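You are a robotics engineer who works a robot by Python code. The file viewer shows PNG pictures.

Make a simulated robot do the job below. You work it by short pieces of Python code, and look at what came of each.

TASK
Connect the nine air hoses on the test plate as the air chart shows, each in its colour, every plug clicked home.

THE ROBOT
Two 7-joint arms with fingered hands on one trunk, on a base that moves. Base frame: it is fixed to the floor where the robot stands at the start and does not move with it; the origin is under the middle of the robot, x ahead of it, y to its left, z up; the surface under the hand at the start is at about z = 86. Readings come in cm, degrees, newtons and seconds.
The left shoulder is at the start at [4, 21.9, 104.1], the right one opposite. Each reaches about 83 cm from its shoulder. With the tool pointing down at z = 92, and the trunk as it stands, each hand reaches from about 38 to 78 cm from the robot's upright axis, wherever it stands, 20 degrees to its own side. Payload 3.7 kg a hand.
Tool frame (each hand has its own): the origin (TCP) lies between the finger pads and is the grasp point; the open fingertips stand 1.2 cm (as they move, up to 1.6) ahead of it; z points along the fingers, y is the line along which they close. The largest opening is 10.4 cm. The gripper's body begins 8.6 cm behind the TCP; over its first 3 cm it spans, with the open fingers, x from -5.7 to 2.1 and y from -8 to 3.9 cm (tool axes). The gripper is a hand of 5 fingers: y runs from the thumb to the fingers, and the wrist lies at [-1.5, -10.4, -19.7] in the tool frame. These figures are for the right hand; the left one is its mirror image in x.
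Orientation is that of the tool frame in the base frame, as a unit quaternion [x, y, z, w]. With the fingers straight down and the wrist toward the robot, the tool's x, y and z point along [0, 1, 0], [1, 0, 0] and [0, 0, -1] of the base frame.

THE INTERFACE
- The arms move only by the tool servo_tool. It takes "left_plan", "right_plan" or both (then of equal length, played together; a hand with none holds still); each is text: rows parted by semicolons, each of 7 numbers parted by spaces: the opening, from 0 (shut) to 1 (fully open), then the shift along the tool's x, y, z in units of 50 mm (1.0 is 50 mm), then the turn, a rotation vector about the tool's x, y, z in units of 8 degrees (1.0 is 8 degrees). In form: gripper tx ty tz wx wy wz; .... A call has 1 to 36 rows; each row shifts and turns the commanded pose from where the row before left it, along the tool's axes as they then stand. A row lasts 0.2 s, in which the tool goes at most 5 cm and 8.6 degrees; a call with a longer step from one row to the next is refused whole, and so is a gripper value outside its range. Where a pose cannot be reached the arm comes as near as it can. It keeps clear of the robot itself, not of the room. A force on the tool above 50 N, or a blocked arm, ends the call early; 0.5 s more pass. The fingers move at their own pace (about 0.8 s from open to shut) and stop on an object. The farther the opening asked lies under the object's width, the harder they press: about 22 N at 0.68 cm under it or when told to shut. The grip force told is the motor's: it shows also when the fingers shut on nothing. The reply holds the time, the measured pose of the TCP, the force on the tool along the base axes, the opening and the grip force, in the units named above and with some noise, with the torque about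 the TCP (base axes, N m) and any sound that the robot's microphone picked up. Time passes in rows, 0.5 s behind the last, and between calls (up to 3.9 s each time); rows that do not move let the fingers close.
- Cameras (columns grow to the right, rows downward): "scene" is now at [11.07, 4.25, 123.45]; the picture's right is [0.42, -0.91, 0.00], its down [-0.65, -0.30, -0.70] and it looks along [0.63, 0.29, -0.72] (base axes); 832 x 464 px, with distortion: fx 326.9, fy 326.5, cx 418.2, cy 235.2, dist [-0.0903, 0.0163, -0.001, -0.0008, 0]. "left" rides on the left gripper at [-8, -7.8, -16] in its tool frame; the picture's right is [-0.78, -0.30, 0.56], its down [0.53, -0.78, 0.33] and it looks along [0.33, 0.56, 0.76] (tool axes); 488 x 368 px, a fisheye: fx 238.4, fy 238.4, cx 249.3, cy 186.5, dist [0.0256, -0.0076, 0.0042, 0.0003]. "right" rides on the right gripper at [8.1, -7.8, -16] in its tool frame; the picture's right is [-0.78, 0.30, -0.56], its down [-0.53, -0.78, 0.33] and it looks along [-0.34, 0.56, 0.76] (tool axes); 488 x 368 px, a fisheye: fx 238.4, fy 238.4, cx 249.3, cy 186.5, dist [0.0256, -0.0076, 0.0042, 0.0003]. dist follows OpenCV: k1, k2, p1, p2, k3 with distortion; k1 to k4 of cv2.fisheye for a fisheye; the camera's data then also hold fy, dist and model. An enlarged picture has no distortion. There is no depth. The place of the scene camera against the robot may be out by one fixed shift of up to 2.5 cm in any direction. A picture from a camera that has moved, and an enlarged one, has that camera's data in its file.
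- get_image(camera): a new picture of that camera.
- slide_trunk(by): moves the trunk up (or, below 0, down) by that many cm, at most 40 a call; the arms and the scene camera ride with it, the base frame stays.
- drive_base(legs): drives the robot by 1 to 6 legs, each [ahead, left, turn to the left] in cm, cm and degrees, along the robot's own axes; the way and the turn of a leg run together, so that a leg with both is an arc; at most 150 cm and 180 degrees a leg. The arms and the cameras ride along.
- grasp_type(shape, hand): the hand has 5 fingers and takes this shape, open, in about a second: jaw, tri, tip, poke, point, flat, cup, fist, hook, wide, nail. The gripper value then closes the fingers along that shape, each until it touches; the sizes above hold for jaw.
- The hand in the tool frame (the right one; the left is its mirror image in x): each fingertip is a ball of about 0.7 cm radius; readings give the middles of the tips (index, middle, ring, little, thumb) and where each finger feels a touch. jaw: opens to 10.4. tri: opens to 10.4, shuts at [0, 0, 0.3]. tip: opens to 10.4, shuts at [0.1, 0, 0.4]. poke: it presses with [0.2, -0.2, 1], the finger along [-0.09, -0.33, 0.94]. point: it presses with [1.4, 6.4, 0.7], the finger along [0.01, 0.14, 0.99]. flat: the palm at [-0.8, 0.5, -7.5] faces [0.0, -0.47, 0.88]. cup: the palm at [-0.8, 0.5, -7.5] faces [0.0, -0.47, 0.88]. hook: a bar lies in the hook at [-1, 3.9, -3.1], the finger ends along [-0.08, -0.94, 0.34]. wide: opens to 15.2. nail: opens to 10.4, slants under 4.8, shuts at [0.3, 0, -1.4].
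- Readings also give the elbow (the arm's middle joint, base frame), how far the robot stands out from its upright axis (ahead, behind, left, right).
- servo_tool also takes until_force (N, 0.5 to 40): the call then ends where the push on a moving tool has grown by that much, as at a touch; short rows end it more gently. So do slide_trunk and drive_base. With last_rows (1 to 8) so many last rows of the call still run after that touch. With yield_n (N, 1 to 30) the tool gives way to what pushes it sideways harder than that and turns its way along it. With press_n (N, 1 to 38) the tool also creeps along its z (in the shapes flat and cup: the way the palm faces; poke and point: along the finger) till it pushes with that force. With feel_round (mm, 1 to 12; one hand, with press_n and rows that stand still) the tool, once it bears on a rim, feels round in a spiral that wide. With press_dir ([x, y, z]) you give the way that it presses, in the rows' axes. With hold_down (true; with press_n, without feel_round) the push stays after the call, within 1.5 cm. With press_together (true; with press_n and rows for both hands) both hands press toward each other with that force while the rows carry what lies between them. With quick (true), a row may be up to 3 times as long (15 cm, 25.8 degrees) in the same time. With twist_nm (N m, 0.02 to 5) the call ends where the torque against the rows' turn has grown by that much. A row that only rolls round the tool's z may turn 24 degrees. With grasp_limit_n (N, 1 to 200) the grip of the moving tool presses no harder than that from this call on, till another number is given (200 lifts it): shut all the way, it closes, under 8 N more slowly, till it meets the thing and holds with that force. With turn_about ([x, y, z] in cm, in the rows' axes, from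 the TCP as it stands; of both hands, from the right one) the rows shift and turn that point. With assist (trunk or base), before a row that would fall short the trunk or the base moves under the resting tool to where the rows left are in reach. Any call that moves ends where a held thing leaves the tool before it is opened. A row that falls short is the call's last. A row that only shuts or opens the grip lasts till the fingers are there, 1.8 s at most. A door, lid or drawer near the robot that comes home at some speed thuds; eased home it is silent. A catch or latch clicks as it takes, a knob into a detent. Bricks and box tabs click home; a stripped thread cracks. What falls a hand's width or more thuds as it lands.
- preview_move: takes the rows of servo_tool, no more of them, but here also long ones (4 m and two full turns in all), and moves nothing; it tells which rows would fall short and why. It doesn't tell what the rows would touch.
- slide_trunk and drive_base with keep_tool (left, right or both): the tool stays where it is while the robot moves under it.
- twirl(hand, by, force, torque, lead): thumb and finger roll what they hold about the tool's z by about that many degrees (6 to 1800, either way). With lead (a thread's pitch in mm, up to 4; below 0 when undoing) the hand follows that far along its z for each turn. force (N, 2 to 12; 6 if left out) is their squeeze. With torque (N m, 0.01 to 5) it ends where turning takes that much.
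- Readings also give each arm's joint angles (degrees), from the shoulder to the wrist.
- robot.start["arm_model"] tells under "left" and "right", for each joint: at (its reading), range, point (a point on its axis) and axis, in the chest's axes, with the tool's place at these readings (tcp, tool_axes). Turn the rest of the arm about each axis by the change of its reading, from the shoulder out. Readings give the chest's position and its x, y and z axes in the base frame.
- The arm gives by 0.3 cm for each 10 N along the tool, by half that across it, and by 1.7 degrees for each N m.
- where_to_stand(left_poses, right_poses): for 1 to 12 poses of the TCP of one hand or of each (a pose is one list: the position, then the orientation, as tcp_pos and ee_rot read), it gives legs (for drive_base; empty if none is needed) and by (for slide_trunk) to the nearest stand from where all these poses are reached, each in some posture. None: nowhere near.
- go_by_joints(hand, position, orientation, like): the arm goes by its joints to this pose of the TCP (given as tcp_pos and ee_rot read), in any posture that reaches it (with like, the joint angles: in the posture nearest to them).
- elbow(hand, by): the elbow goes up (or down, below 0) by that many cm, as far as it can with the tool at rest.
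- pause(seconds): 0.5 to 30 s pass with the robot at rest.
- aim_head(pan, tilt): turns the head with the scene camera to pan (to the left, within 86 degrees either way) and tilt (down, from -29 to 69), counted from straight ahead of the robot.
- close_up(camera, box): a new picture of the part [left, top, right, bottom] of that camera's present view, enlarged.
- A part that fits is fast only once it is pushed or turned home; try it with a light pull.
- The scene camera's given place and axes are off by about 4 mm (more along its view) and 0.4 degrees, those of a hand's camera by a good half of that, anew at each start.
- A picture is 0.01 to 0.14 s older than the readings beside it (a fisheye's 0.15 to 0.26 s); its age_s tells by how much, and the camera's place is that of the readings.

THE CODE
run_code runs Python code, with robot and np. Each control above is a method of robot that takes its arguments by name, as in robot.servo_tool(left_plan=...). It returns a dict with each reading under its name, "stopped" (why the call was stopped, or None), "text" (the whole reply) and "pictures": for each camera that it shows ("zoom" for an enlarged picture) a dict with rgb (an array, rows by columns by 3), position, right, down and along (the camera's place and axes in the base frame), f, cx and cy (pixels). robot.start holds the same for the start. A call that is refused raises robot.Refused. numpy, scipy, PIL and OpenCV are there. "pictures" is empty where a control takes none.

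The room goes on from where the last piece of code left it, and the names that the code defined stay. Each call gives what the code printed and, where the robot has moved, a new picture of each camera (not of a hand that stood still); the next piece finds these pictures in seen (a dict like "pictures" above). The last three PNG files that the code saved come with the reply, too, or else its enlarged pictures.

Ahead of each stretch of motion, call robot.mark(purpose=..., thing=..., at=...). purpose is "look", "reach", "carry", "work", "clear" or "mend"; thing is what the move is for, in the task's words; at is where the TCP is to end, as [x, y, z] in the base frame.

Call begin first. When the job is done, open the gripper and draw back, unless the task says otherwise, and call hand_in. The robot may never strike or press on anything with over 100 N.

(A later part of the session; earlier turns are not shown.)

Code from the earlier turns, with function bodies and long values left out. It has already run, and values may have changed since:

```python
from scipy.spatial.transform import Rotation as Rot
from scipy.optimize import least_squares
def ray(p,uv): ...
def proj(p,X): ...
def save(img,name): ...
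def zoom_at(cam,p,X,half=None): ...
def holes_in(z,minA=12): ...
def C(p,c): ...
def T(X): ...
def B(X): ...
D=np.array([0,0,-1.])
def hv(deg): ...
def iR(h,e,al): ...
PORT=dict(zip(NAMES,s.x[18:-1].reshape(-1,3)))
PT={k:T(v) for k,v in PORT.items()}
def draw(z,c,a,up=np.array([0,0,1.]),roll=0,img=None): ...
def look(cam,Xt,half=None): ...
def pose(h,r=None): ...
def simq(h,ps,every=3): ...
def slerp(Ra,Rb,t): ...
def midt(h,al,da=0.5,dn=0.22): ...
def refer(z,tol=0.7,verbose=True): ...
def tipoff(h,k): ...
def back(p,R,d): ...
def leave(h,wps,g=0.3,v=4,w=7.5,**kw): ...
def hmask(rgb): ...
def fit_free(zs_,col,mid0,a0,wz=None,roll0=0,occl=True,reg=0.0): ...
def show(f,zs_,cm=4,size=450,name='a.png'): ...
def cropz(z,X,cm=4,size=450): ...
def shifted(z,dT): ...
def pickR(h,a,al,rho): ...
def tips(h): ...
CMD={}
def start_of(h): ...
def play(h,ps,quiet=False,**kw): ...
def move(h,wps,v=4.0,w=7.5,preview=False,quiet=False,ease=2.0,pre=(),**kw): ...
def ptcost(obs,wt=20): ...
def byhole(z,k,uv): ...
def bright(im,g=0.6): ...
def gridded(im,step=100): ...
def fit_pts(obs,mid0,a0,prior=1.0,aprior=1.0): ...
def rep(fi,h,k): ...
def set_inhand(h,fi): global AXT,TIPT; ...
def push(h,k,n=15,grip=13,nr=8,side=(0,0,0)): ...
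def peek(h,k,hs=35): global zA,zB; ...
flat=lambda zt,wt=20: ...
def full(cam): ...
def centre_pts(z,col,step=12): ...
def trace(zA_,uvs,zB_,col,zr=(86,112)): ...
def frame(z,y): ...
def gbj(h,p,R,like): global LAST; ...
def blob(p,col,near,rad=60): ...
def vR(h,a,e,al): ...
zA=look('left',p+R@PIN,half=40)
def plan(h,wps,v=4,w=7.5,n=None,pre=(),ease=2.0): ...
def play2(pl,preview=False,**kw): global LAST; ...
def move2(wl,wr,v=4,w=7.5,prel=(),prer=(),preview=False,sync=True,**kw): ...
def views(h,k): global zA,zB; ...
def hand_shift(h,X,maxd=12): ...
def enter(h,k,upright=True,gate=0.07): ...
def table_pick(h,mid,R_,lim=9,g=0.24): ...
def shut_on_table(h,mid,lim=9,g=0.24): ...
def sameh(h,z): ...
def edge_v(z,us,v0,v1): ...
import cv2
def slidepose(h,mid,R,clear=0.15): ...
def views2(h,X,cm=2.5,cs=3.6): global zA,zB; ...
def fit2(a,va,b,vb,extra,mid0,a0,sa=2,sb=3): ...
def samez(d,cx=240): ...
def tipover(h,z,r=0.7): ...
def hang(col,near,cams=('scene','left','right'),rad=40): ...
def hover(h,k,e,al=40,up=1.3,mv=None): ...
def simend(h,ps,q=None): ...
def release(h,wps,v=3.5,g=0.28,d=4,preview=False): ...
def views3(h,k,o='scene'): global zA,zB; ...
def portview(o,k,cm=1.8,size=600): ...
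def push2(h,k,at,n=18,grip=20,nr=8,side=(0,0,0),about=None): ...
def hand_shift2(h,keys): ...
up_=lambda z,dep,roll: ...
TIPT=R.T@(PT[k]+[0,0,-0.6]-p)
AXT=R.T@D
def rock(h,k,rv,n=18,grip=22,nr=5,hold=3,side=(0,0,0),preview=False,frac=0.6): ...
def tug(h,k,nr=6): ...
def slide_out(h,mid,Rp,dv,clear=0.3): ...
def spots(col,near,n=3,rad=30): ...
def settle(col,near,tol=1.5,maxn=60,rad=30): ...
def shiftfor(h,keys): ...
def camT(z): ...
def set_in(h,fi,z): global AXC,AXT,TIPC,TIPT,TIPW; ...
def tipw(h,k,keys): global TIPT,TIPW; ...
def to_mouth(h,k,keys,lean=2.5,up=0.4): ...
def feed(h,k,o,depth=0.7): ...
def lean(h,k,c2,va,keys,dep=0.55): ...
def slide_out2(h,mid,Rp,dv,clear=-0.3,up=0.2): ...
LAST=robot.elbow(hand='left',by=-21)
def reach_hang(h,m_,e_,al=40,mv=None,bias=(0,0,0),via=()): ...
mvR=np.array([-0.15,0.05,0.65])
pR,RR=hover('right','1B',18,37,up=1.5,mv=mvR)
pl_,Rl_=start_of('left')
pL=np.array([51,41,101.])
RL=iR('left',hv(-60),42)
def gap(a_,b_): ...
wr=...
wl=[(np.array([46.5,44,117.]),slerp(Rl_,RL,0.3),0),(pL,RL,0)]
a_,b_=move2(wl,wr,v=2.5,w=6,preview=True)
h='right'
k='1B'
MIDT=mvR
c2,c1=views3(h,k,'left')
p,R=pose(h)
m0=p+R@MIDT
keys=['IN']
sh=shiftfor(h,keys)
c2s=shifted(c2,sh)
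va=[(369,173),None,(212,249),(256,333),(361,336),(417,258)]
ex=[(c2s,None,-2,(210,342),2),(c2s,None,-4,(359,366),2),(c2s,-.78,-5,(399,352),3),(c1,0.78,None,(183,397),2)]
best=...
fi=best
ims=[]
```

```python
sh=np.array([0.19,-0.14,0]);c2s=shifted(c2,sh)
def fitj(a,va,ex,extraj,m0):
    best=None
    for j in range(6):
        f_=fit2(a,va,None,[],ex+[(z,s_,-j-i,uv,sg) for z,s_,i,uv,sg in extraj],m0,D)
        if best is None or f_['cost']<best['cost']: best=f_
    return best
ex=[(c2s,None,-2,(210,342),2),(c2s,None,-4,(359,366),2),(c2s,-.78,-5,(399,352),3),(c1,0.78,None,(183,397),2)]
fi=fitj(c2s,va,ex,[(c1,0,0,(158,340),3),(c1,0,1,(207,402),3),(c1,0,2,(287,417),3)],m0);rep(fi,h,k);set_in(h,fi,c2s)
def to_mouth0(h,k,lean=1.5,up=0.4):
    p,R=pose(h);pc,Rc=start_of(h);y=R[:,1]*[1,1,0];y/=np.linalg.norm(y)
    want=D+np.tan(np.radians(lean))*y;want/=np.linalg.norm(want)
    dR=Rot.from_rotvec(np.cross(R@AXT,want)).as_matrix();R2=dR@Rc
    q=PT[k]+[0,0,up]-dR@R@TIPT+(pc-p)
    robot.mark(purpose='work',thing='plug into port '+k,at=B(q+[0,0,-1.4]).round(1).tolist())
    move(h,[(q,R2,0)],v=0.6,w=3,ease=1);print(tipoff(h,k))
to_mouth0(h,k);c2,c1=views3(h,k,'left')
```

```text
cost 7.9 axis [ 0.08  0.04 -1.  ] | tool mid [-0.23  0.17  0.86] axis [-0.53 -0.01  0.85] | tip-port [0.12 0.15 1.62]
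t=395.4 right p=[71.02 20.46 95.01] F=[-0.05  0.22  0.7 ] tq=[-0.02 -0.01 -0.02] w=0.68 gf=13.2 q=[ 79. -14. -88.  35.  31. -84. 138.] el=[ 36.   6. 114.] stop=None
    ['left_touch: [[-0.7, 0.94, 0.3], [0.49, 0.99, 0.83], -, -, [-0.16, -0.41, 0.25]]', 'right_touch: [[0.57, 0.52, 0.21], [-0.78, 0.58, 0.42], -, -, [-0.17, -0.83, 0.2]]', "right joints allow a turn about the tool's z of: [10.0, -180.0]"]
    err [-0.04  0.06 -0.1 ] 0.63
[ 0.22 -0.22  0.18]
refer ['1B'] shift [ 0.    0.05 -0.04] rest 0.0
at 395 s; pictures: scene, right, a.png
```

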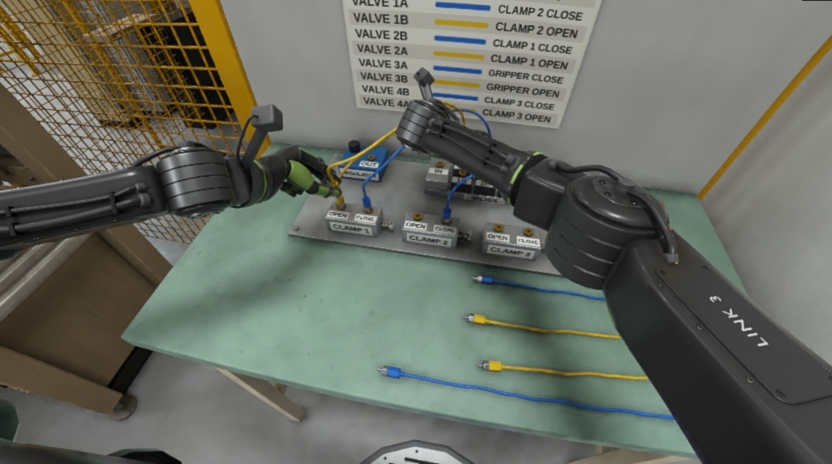

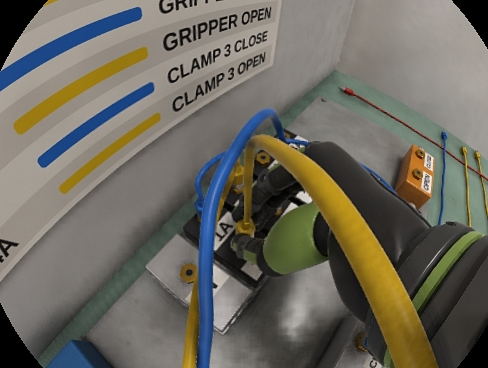

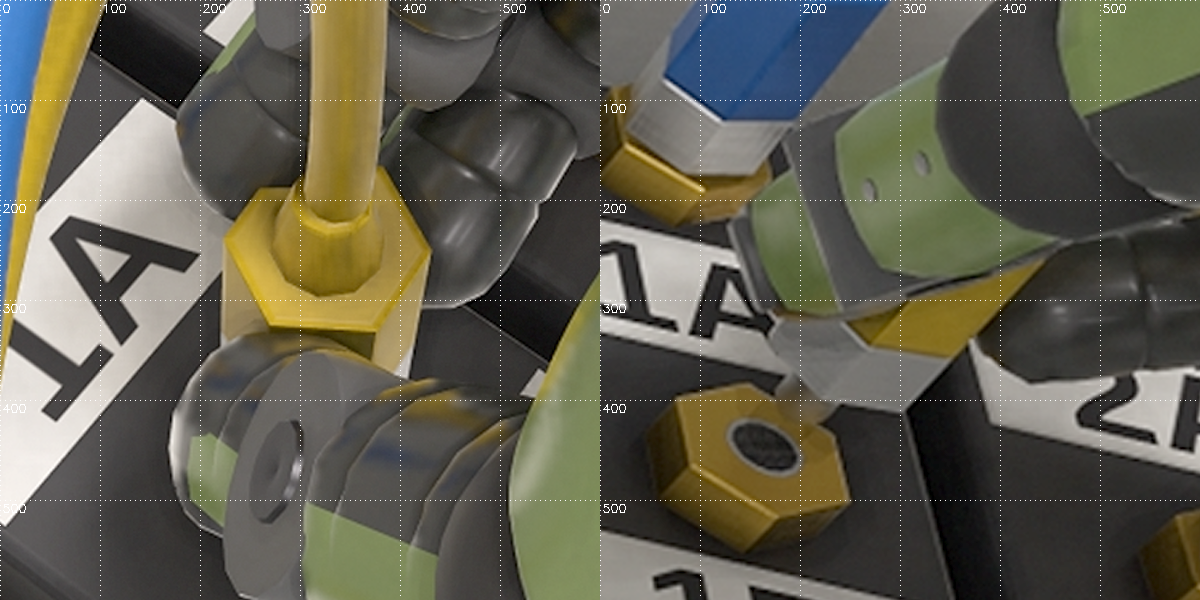

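```python
p,R=pose(h);m0=p+R@MIDT;sh=shiftfor(h,['IN']);c2s=shifted(c2,sh);c1h=byhole(c1,k,(164,447))
va=[(383,166),None,(224,241),(269,326),(375,331),(431,251)]
ex=[(c2s,None,-2,(221,340),2),(c2s,None,-4,(372,362),2),(c2s,-.78,-5,(412,345),3),(c1h,0.78,None,(200,398),3)]
fi=fitj(c2s,va,ex,[(c1h,0,0,(168,340),3),(c1h,0,1,(218,399),3),(c1h,0,2,(301,412),3)],m0);rep(fi,h,k);set_in(h,fi,c2s)
if fi['cost']<25:
    feed(h,k,TIPW-PT[k]);o=tipw(h,k,['IN']);print(o)
c2,c1=views3(h,k,'left')
```

```text
{'IN': array([0.13, 0.1 , 0.03])}
hole shift [ 0.   -0.    0.01]
cost 6.1 axis [ 0.01 -0.03 -1.  ] | tool mid [-0.16 -0.08  0.6 ] axis [-0.53 -0.01  0.85] | tip-port [0.07 0.   0.43]
t=397.2 right p=[70.82 20.49 94.41] F=[ 0.14 -1.67  0.2 ] tq=[-0.01  0.03  0.  ] w=0.68 gf=13.6 q=[ 78. -14. -88.  35.  30. -84. 138.] el=[ 36.   6. 114.] stop=stopped in row 5 (right hand): the force on the tool changed by as much as was asked; the commanded pose now lies on the row's line, as far along as the tool got
    ['left_touch: [[-0.59, 0.99, 0.17], [0.6, 0.92, 0.54], -, -, [-0.13, -0.35, 0.19]]', 'right_touch: [[0.64, 0.55, 0.25], [-0.7, 0.57, 0.48], -, -, [-0.28, -0.81, 0.17]]', "right joints allow a turn about the tool's z of: [10.0, -180.0]", "stopped in row 5 (right hand): the force on the tool changed by as much as was asked; the commanded pose now lies on the row's line, as far along as the tool got"]
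    err [ 0.09  0.03 -0.63] 0.48
tip-port [-0.13  0.03 -0.17]
{'IN': array([0.22, 0.06, 0.07])}
[-0.08  0.07 -0.22]
at 397 s; pictures: scene, right, a.png
```

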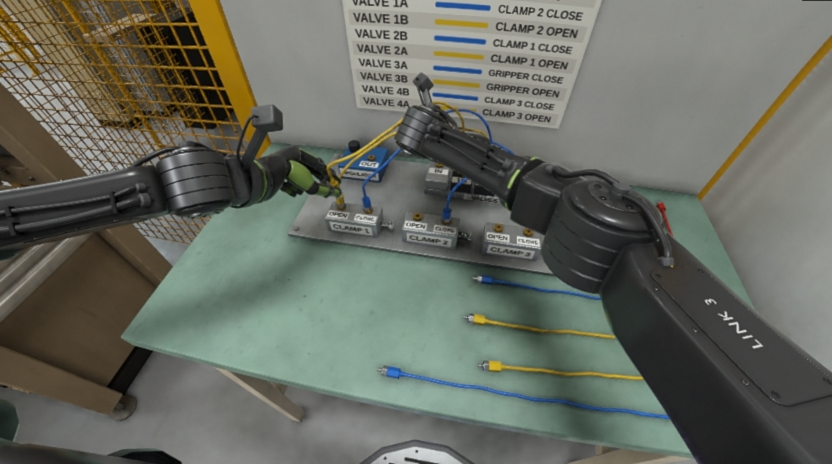

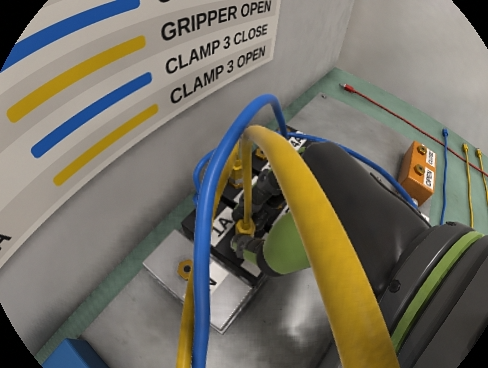

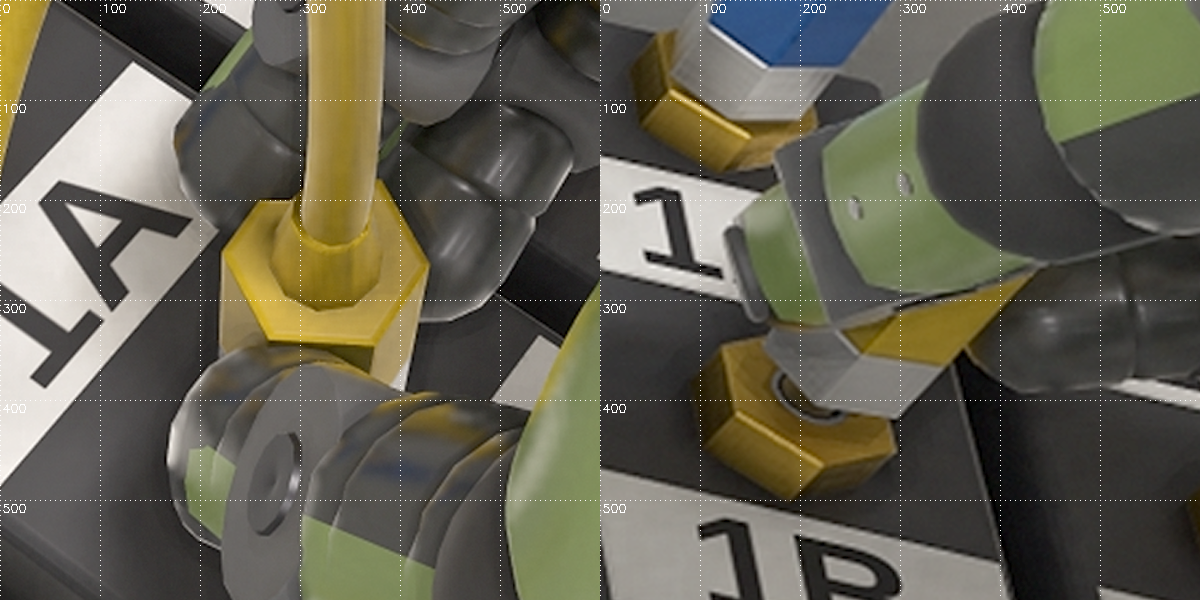

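```python
ok=push(h,k,n=15,nr=8,side=(0.03,-0.05,0));print(ok)
if ok: fz=tug(h,k,5)
c2,c1=views3(h,k,'left')
```

```text
t=399.3 right p=[70.85 20.65 93.57] F=[ 0.39 -2.85 12.4 ] tq=[-0.02 -0.01 -0.01] w=0.74 gf=13.1 q=[ 77. -15. -88.  32.  29. -82. 138.] el=[ 36.   7. 113.] stop=None
    ['left_mean force: [-0.13, 0.29, -0.26]', 'left_touch: [[-0.61, 0.72, 0.31], [0.6, 0.94, 0.6], -, -, [-0.06, -0.52, 0.16]]', 'right_mean force: [-0.04, -1.98, 11.14]', 'right_touch: [[0.54, 0.51, 0.18], [-0.68, 0.62, 0.61], -, -, [-0.12, -0.66, 0.17]]', "right joints allow a turn about the tool's z of: [0.0, -180.0]", 'heard: snap']
    err [-0.   -0.21  0.84] 0.52
tip-port [-0.02  0.22 -1.06] [[0.95, 0.8, 0.35], [-0.82, 0.93, 0.36], [-2.49, -0.35, -6.63], [-3.72, -0.42, -7.04], [0.05, -1.21, 0.33]]
True
t=400.7 right p=[70.84 20.57 93.81] F=[ 0.65  0.16 -6.5 ] tq=[ 0.02  0.01 -0.03] w=0.59 gf=12.6 q=[ 78. -14. -88.  34.  29. -84. 138.] el=[ 36.   6. 114.] stop=None
    ['left_mean force: [-0.28, 0.18, -0.05]', 'left_touch: [[-0.63, 0.82, 0.21], [0.73, 0.9, 0.55], -, -, [-0.05, -0.4, 0.19]]', 'right_mean force: [1.19, -1.16, -1.81]', 'right_touch: [[0.65, 0.54, 0.23], [-0.63, 0.7, 0.5], -, -, [-0.35, -0.74, 0.21]]', "right joints allow a turn about the tool's z of: [10.0, -180.0]"]
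    err [ 0.02  0.08 -0.24] 0.58
tip-port [-0.06  0.16 -0.82]
refer ['IN'] shift [-0.09 -0.11 -0.04] rest 0.0
at 401 s; pictures: scene, right, a.png
```

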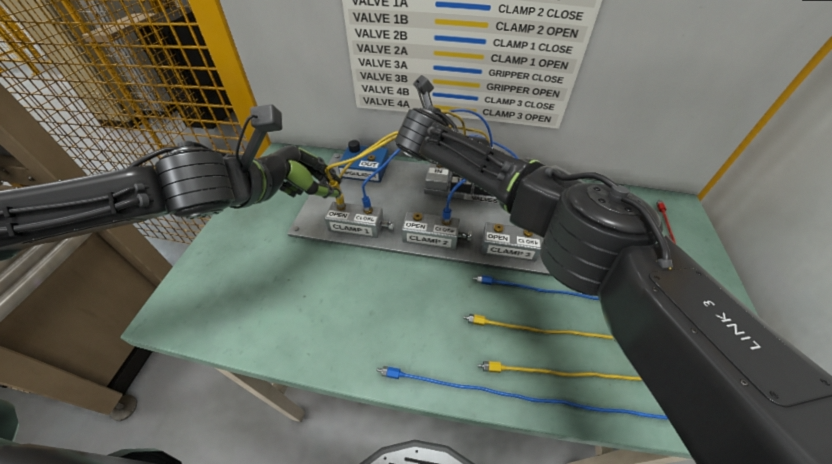

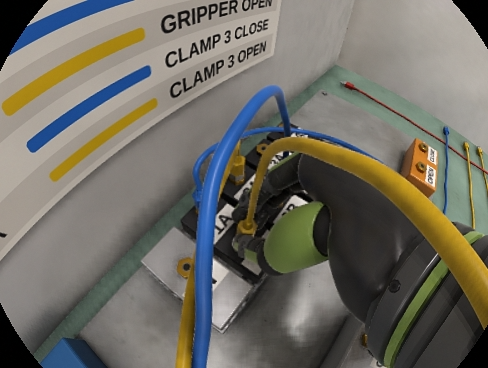

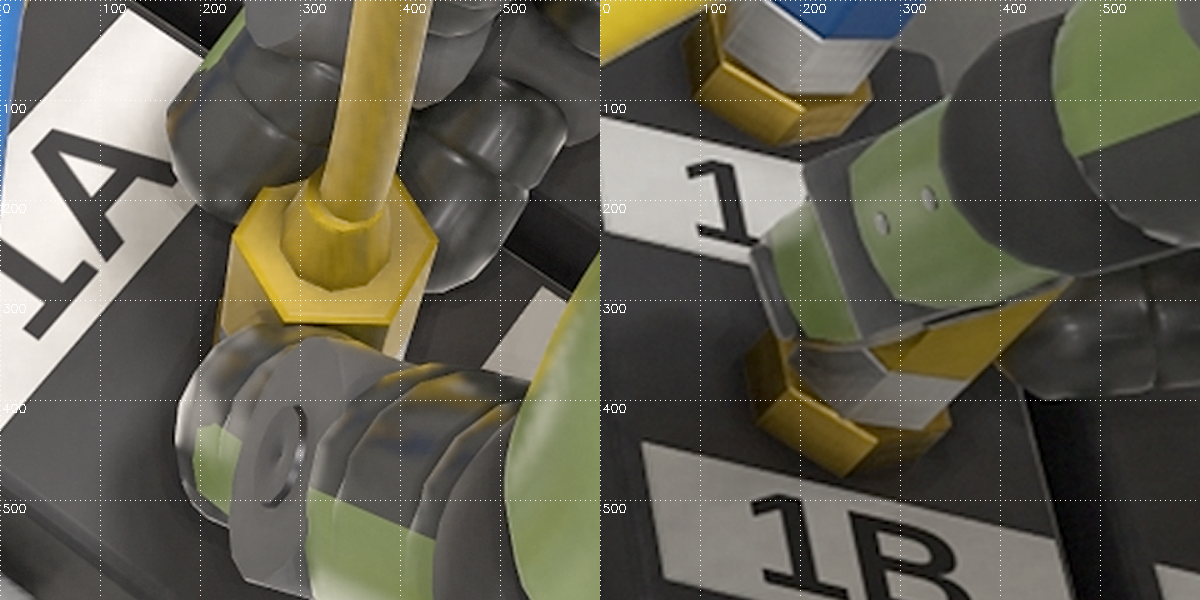

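```python
CMD.pop('right',None);p,R=pose('right');Rw=iR('right',hv(50),40)
wr=[(back(p,R,4)+[-0.6,0,0],R,0.24),(np.array([61,17,103.]),slerp(R,Rw,0.3),0.24),(np.array([49,4,102.]),Rw,0.3)]
mvL=np.array([0.1,0.15,0.5]);pL,RL=hover('left','C2O',-28,40,up=1.8,mv=mvL);pl_,Rl_=start_of('left')
wl=[(np.array([52.5,34,100.]),slerp(Rl_,RL,0.6),0),(pL,RL,0)]
b_=plan('right',wr,3,7,pre=(0.24,0.24));a_=plan('left',wl,2.2,5,pre=(0,)*9)
N=max(len(a_),len(b_));ext=lambda x:x+[x[-1]]*(N-len(x));print(len(a_),len(b_),gap(ext(a_),ext(b_)))
play2({'left':a_,'right':b_},preview=True);simq('left',a_)
```

```text
19 15 [16, 16, 17, 18, 19, 18, 19, 21, 23, 24, 24, 24, 24, 24, 23, 21, 20, 19, 19]
19 rows ['every row is in reach']
0 True [ 82.  75. -93. 128.  36. -48. 118.] [ 16.  70. 118.]
3 True [ 82.  75. -93. 128.  36. -48. 118.] [ 16.  70. 118.]
6 True [ 82.  75. -93. 128.  36. -48. 118.] [ 16.  70. 118.]
9 True [ 82.  74. -92. 129.  35. -50. 121.] [ 16.  70. 118.]
12 True [ 80.  58. -91. 131.  27. -76. 140.] [ 24.  66. 117.]
15 True [ 78.  39. -92. 122.  25. -95. 152.] [ 31.  59. 114.]
18 True [  76.   29.  -92.  113.   24. -100.  157.] [ 34.  54. 113.]
at 401 s; pictures: scene
```

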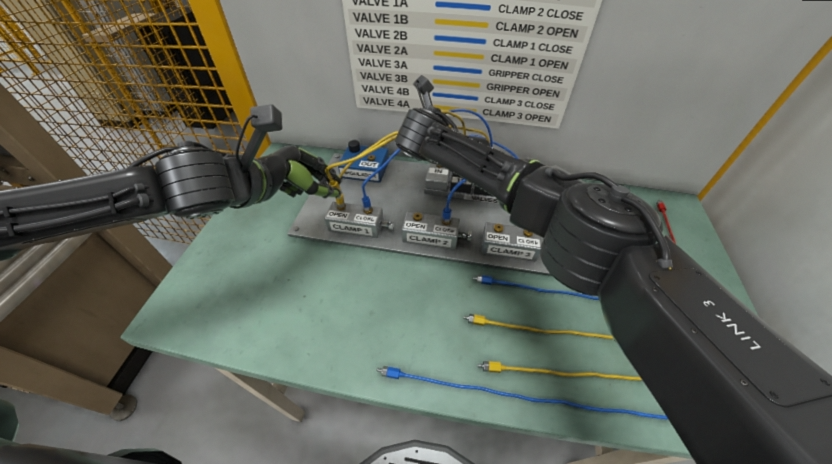

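```python
robot.mark(purpose='clear',thing='yellow plug in VALVE 1B',at=B(wr[-1][0]).round(1).tolist())
move('right',[wr[0],(np.array([60,16,103.]),slerp(R,Rw,0.35),0.24)],v=2.5,pre=(0.24,0.24))
```

```text
t=404.7 right p=[ 59.92  15.97 103.15] F=[-0.39 -0.84 -0.6 ] tq=[-0.03 -0.01 -0.01] w=2.55 gf=0.1 q=[  81.   14.  -82.   96.   32. -106.  144.] el=[ 37. -10. 116.] stop=None
    ['left_touch: [[-0.69, 0.94, 0.22], [0.61, 0.9, 0.61], -, -, [-0.18, -0.41, 0.23]]', "right joints allow a turn about the tool's z of: [40.0, -360.0]"]
    err [ 0.08  0.03 -0.15] 0.13
at 405 s; pictures: scene, right
```

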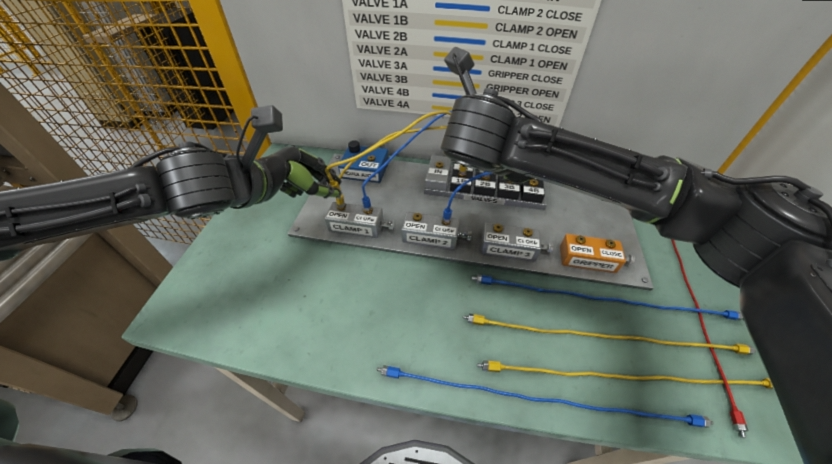

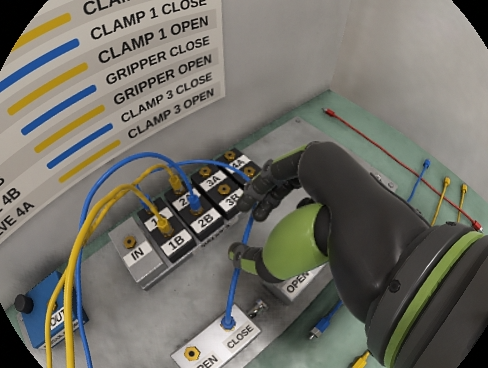

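```python
wr=[(np.array([49,4,102.]),Rw,0.3)]
robot.mark(purpose='carry',thing='yellow hose to CLAMP 2 OPEN',at=B(pL).round(1).tolist())
b_=plan('right',wr,3,7);a_=plan('left',wl,2.2,5,pre=(0,)*2);N=max(len(a_),len(b_));print(gap(ext(a_),ext(b_)))
play2({'left':a_,'right':b_});print(LAST['left_fingertips'])
h='left';k='C2O';MIDT=mvL;c2,c1=views3(h,k,'right')
```

```text
[22, 24, 25, 25, 25, 25, 24, 23, 21, 20, 19, 19]
t=408.0 left p=[56.19 27.83 96.37] F=[-0.26 -0.25  0.1 ] tq=[-0.02 -0.02  0.01] w=1.1 gf=13.4 q=[ 76.  30. -92. 112.  24. -99. 156.] el=[ 33.  54. 113.] stop=None
    ['left_touch: [[-0.68, 0.83, 0.34], [0.49, 0.75, 0.57], -, -, [-0.23, -0.49, 0.32]]', "left joints allow a turn about the tool's z of: [130.0, -40.0]", "right joints allow a turn about the tool's z of: [60.0, -360.0]"]
    err [-0.16 -0.05 -0.13] 0.37
t=408.0 right p=[ 48.83   4.05 102.15] F=[-0.13  0.34 -0.3 ] tq=[-0.01  0.01 -0.02] w=3.05 gf=0.1 q=[ 76.  54. -83. 137.  29. -86. 138.] el=[ 27. -29. 116.] stop=None
    ['left_touch: [[-0.68, 0.83, 0.34], [0.49, 0.75, 0.57], -, -, [-0.23, -0.49, 0.32]]', "left joints allow a turn about the tool's z of: [130.0, -40.0]", "right joints allow a turn about the tool's z of: [60.0, -360.0]"]
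    err [ 0.17 -0.05 -0.15] 0.27
[[-0.89, 1.23, 0.41], [0.85, 1.18, 0.33], [2.46, -0.37, -6.54], [3.66, -0.54, -7.03], [-0.12, -0.97, 0.21]]
refer ['C2O'] shift [ 0.02 -0.13 -0.09] rest 0.0
at 408 s; pictures: scene, right, left, a.png
```

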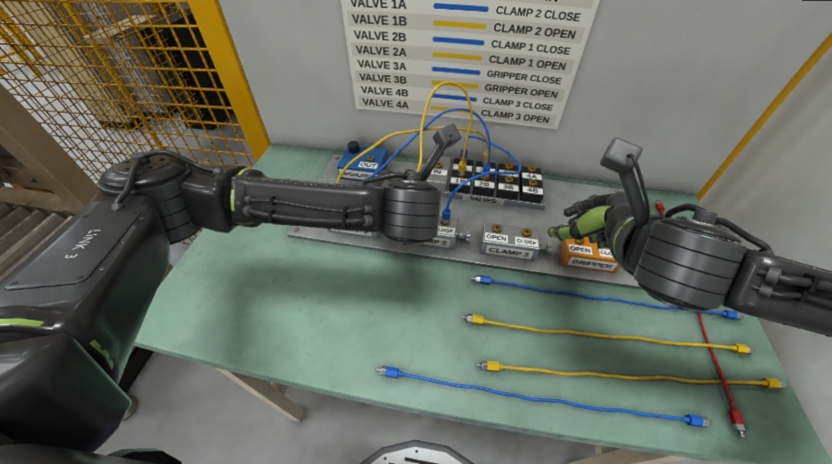

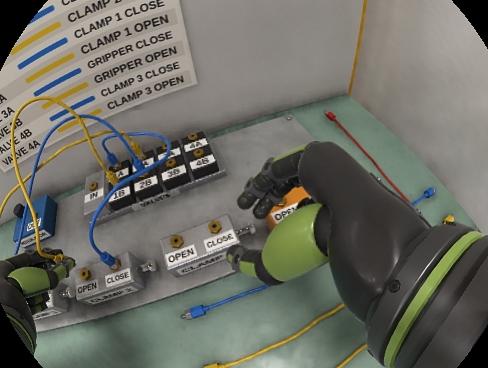

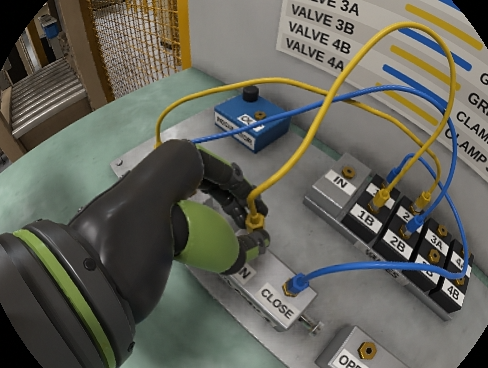

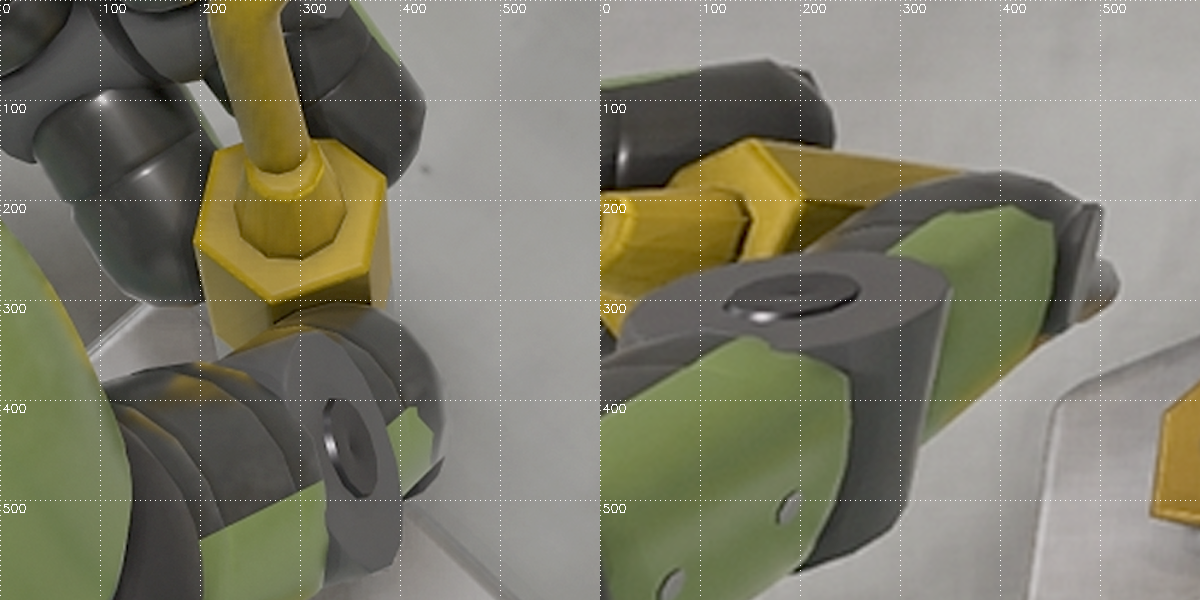

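```python
p,R=pose(h);m0=p+R@MIDT;keys=['C3O','IN','OUT'];sh=shiftfor(h,keys);c2s=shifted(c2,sh)
va=[(333,138),(216,148),(194,240),(268,304),(369,272),(386,180)]
ex=[(c2s,-.78,-2,(214,335),3),(c2s,-.78,-5,(391,292),4),(c2s,None,-4,(372,305),2),(c1,0.78,None,(484,288),4),(c1,-3.38,None,(2,228),6)]
fi=fitj(c2s,va,ex,[(c1,-2.6,0,(205,197),3),(c1,-2.6,1,(153,138),3)],m0);rep(fi,h,k);set_in(h,fi,c2s)
if fi['cost']<40:
    o=to_mouth(h,k,keys,lean=2);c2,c1=views3(h,k,'right')
```

```text
{'C3O': array([-0.17, -0.25,  0.06]), 'IN': array([ 0.  , -0.18, -0.02]), 'OUT': array([ 0.07, -0.16, -0.06])}
cost 73.5 axis [ 0.12 -0.08 -0.99] | tool mid [-0.04  0.08  0.53] axis [ 0.52 -0.01  0.85] | tip-port [ 0.53 -0.25  2.02]
at 408 s; pictures: 1152_zoom.png, 1153_zoom.png, 1154_zoom.png
```

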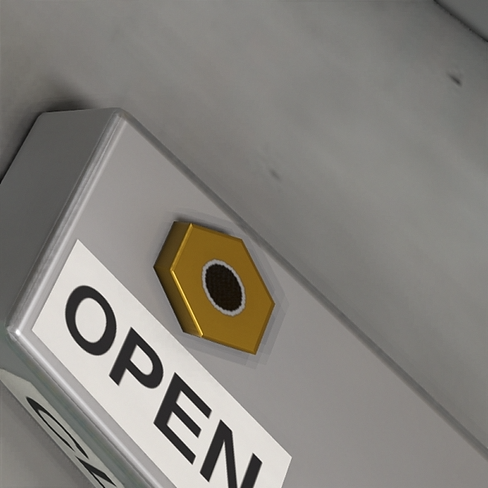

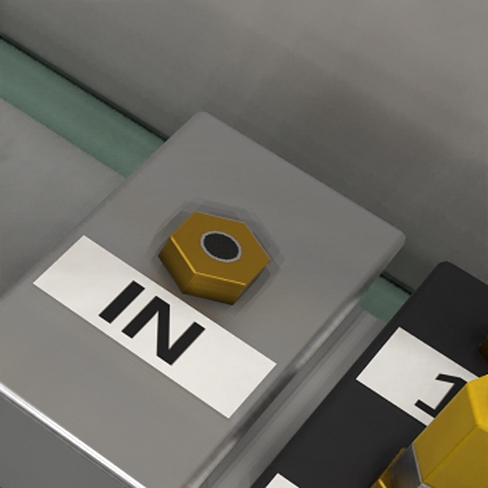

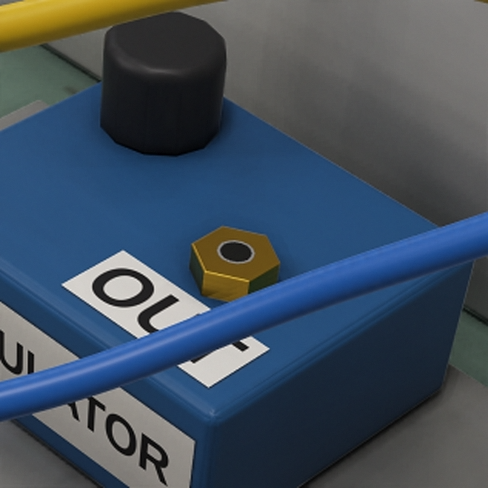

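```python
def pnp(h,keys,manual=()):
    pf=full(h);ob=[]
    for k_ in keys:
        uv=proj(pf,PORT[k_])
        if not(25<uv[0]<463 and 20<uv[1]<350): continue
        z=C(zoom_at(h,pf,PORT[k_],half=30),h);d=PORT[k_]-z['position']
        m=[q for q in holes_in(z) if q[2]>40 and np.linalg.norm(np.cross(ray(z,q[:2]),d))<0.8]
        if len(m)==1: ob.append((k_,ray(z,m[0][:2]),z['position']))
    for k_,z,uv in manual: ob.append((k_,ray(z,uv),z['position']))
    def res(x):
        Rm=Rot.from_rotvec(x[3:]).as_matrix();r_=[]
        for k_,a,c in ob:
            d=PORT[k_]-c-x[:3];L=np.linalg.norm(d);r_+=list((d/L-Rm@a)*L/0.04)
        return np.r_[r_,x[:3]/0.15,x[3:]/0.005]
    o=least_squares(res,np.zeros(6),loss='soft_l1',f_scale=2);x=o.x;Rm=Rot.from_rotvec(x[3:]).as_matrix()
    print('pnp',[q[0] for q in ob],'shift',T(x[:3]),'rot',np.degrees(x[3:]),'rest',[round(float(v),2) for v in np.linalg.norm(o.fun[:-6].reshape(-1,3),axis=1)*0.04])
    def fix(z):
        q=dict(z);q['position']=z['position']+x[:3]
        for n in('right','down','along'): q[n]=Rm@z[n]
        return q
    return fix
fx=pnp(h,['C3O','IN','OUT','3B','4B']);c2s=fx(c2)
ex=[(c2s,-.78,-2,(214,335),3),(c2s,-.78,-5,(391,292),6),(c2s,None,-4,(372,305),2),(c1,0.78,None,(484,288),5),(c1,-3.38,None,(2,228),10)]
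fi=fitj(c2s,va,ex,[(c1,-2.6,0,(205,197),3),(c1,-2.6,1,(153,138),3)],m0);rep(fi,h,k);set_in(h,fi,c2s)
save(np.hstack([draw(z,fi['c'],fi['a'],fi['up'],fi['roll']) for z in (c2s,c1)]),'a.png')
```

```text
pnp ['IN', 'OUT', '3B'] shift [ 0.   -0.07 -0.02] rot [-0.05  0.01 -0.19] rest [0.01, 0.0, 0.01]
cost 72.2 axis [ 0.12 -0.08 -0.99] | tool mid [0.02 0.19 0.62] axis [ 0.52 -0.01  0.86] | tip-port [ 0.59 -0.16  1.91]
at 408 s; pictures: a.png
```

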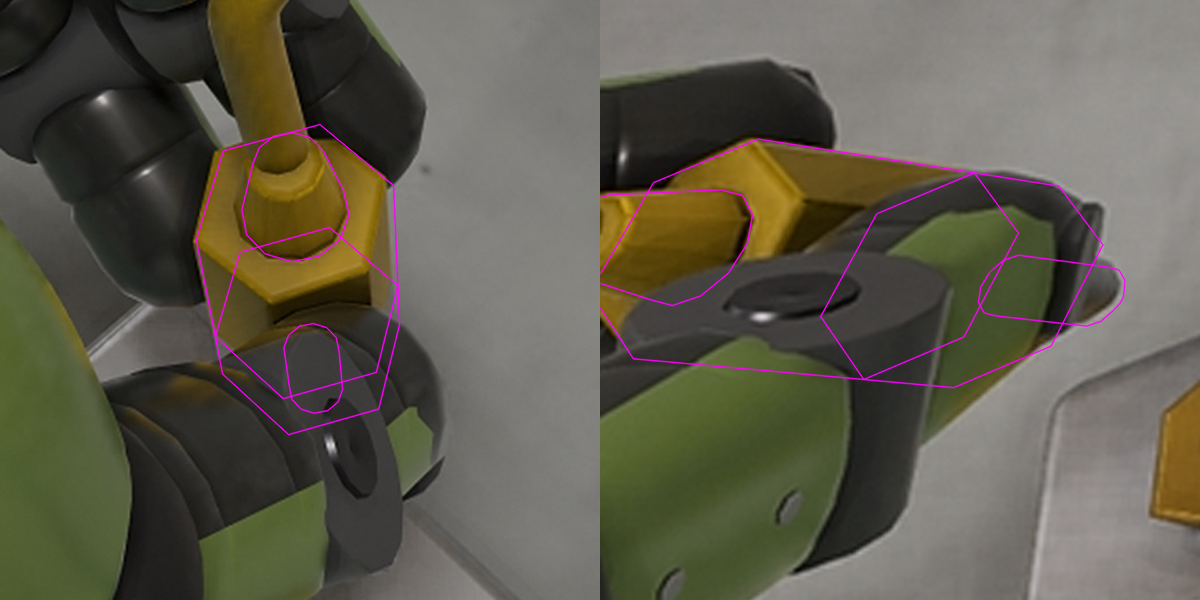

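```python
va[0]=None;fi=fitj(c2s,va,ex,[(c1,-2.6,0,(205,197),3),(c1,-2.6,1,(153,138),3)],m0);rep(fi,h,k);set_in(h,fi,c2s)
ALLK=['C3O','C3C','GO','GC','IN','OUT','3B','4B','3A','4A']
def tipw(h,k,keys):
    global TIPW,TIPT
    z=pnp(h,keys)(look(h,PT[k]+[0,0,2],half=36));c,A=camT(z);TIPW=c+A@TIPC
    p,R=pose(h);TIPT=R.T@(TIPW-p);return TIPW-PT[k]
keys=['C3O','IN','OUT','3B','4B']
o=to_mouth(h,k,keys,lean=2);c2,c1=views3(h,k,'right')
```

```text
cost 11.3 axis [ 0.14 -0.07 -0.99] | tool mid [0.05 0.27 0.67] axis [0.51 0.   0.86] | tip-port [ 0.66 -0.08  1.85]
pnp ['C3O', 'IN'] shift [-0.17 -0.1   0.4 ] rot [-0.03 -0.14 -0.07] rest [0.03, 0.02]
at the mouth [-0.2  -0.05  0.79]
at 409 s; pictures: scene, left, a.png
```

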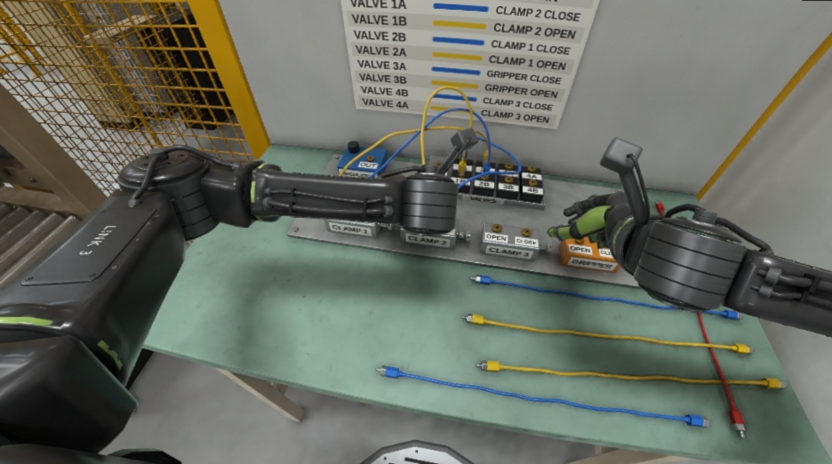

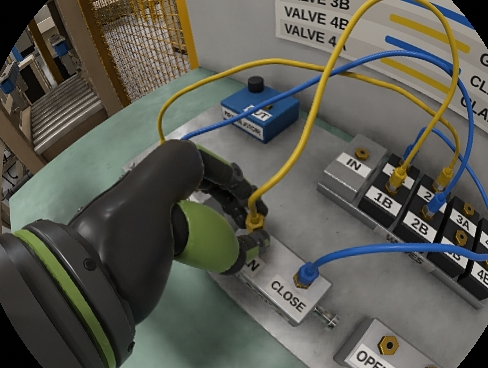

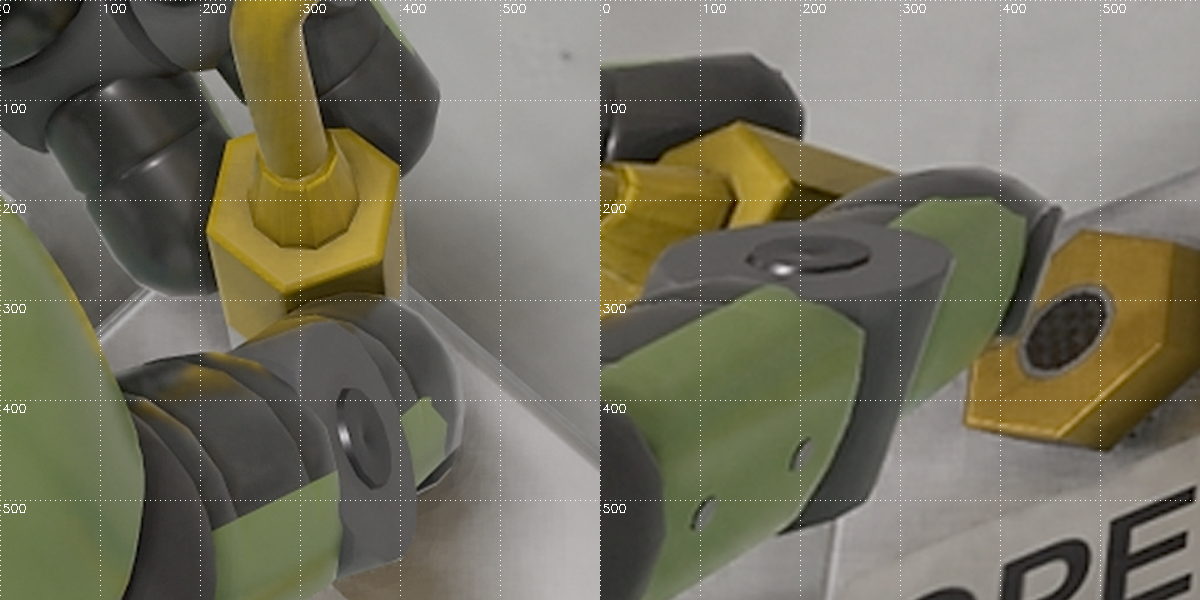

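```python
c1h=byhole(c1,k,(467,330));va=[None,(229,139),(207,230),(281,293),(382,262),(399,168)]
for keys in (['IN','OUT','3B'],['C3O'],['C3O','IN','OUT','3B']):
    c2s=pnp(h,keys)(c2);ex=[(c2s,-.78,-2,(228,325),3),(c2s,None,-5,(405,280),3),(c2s,None,-4,(385,295),2)]
    fi=fitj(c2s,va,ex,[(c1h,-2.6,0,(191,180),3),(c1h,-2.6,1,(139,120),3)],PT[k]+[0,0,2.8]);rep(fi,h,k)
```

```text
hole shift [ 0.06 -0.13 -0.06]
pnp ['IN'] shift [ 0.09 -0.03  0.09] rot [ 0.04 -0.25 -0.08] rest [0.01]
cost 45.7 axis [ 0.04  0.03 -1.  ] | tool mid [-0.27  0.43  0.58] axis [0.49 0.01 0.87] | tip-port [0.15 0.04 0.49]
pnp ['C3O'] shift [-0.05 -0.16  0.04] rot [-0.23  0.   -0.08] rest [0.01]
cost 18.9 axis [ 0.03  0.02 -1.  ] | tool mid [-0.38 -0.13  0.07] axis [0.5  0.   0.86] | tip-port [-0.3  -0.39  0.96]
pnp ['C3O', 'IN'] shift [-0.17 -0.1   0.4 ] rot [-0.03 -0.14 -0.07] rest [0.03, 0.02]
cost 10.2 axis [ 0.02  0.04 -1.  ] | tool mid [-0.13  0.34  0.44] axis [0.51 0.01 0.86] | tip-port [-0.1   0.09  0.53]
at 409 s; pictures: 1178_zoom.png, 1179_zoom.png, 1180_zoom.png
```

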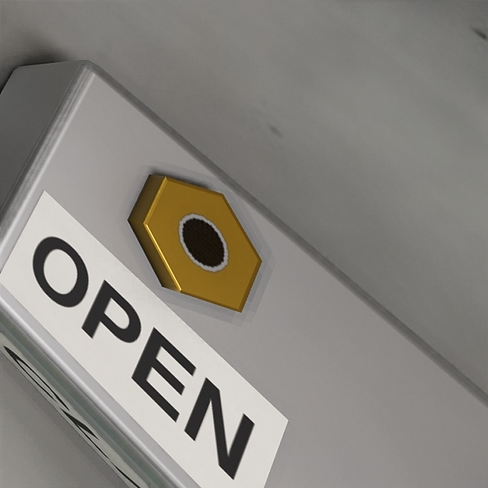

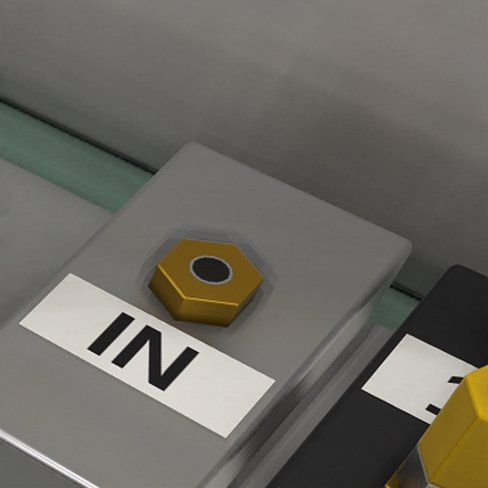

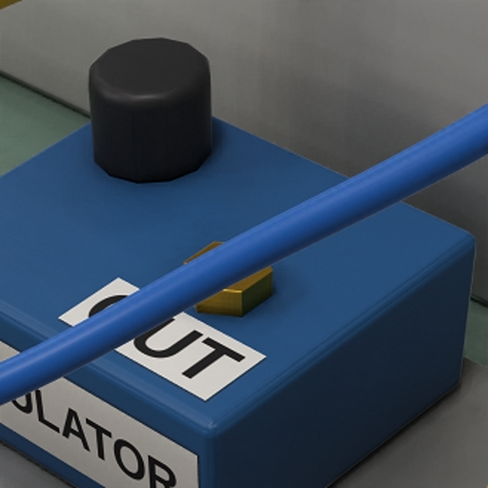

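```python
set_in(h,fi,c2s);feed(h,k,np.array([-0.13,0.04,0.58]));o=tipw(h,k,['C3O','IN','OUT']);print(o)
save(portview('right',k,2.2),'a.png')
```

```text
t=410.8 left p=[55.81 27.55 94.12] F=[-0.09  0.53 -0.1 ] tq=[-0.   -0.02  0.  ] w=1.1 gf=13.3 q=[  76.   25.  -93.  107.   30. -102.  151.] el=[ 34.  52. 113.] stop=stopped in row 5 (left hand): the force on the tool changed by as much as was asked; the commanded pose now lies on the row's line, as far along as the tool got
    ['left_touch: [[-0.72, 0.93, 0.34], [0.61, 0.89, 0.71], -, -, [-0.23, -0.45, 0.32]]', "left joints allow a turn about the tool's z of: [360.0, -40.0]", "stopped in row 5 (left hand): the force on the tool changed by as much as was asked; the commanded pose now lies on the row's line, as far along as the tool got"]
    err [ 0.03 -0.02 -0.54] 0.24
tip-port [ 0.02 -0.01 -0.17]
pnp ['C3O', 'IN'] shift [-0.25 -0.09  0.21] rot [-0.1   0.03  0.03] rest [0.03, 0.02]
[-0.13  0.06 -0.46]
at 411 s; pictures: scene, left, a.png
```

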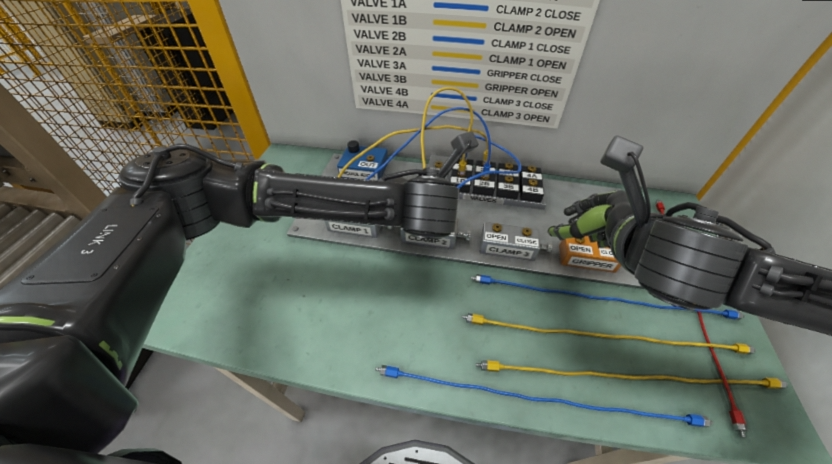

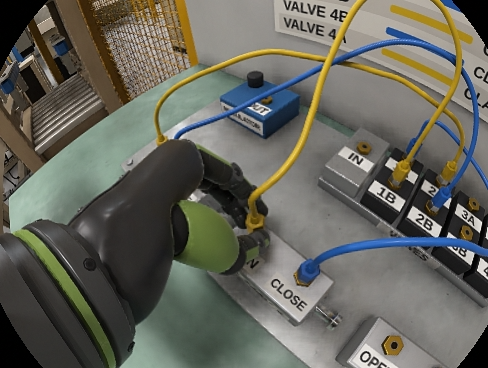

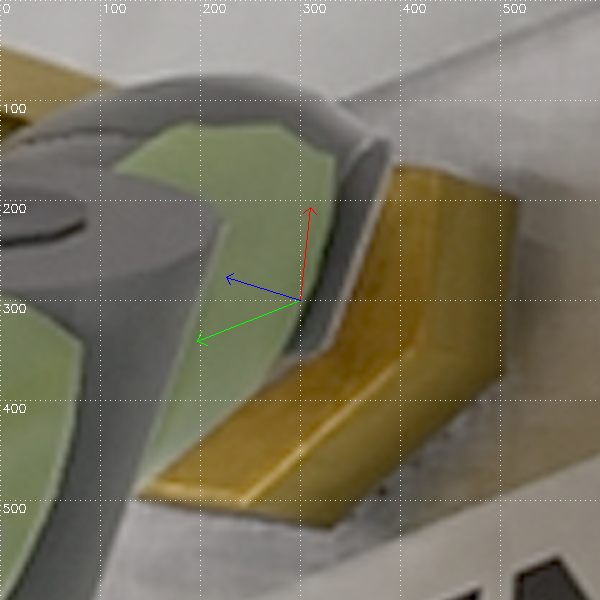

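```python
ok=push(h,k,n=14,nr=8,side=(0.05,0,0));print(ok)
if ok: fz=tug(h,k,5)
c2,c1=views3(h,k,'right')
```

```text
t=412.7 left p=[55.97 27.69 93.29] F=[-2.22  0.59 12.2 ] tq=[ 0.   -0.03 -0.03] w=1.13 gf=12.5 q=[  75.   25.  -93.  106.   28. -101.  152.] el=[ 34.  52. 112.] stop=None
    ['left_mean force: [-1.45, -0.05, 9.82]', 'left_touch: [[-0.64, 0.93, 0.14], [0.66, 0.86, 0.86], -, -, [-0.14, -0.52, 0.29]]', 'right_mean force: [-0.07, -0.07, -0.07]', "left joints allow a turn about the tool's z of: [360.0, -40.0]", 'heard: snap']
    err [-0.12 -0.15  0.83] 0.52
tip-port [ 0.06  0.2  -1.28] [[-0.89, 1.23, 0.41], [0.85, 1.18, 0.33], [2.46, -0.37, -6.54], [3.66, -0.54, -7.03], [-0.15, -1.04, 0.22]]
True
t=414.0 left p=[55.98 27.73 93.72] F=[-0.67  0.66 -4.5 ] tq=[-0.01  0.1   0.05] w=1.04 gf=13.1 q=[  76.   25.  -93.  107.   29. -102.  151.] el=[ 34.  52. 113.] stop=None
    ['left_mean force: [-1.28, 0.61, -2.2]', 'left_touch: [[-0.51, 0.77, 0.27], [0.6, 0.87, 0.82], -, -, [-0.09, -0.54, 0.24]]', 'right_mean force: [-0.07, -0.2, 0.18]', "left joints allow a turn about the tool's z of: [360.0, -40.0]"]
    err [-0.01 -0.04 -0.43] 0.62
tip-port [ 0.04  0.25 -0.86]
at 414 s; pictures: scene, left, a.png
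```

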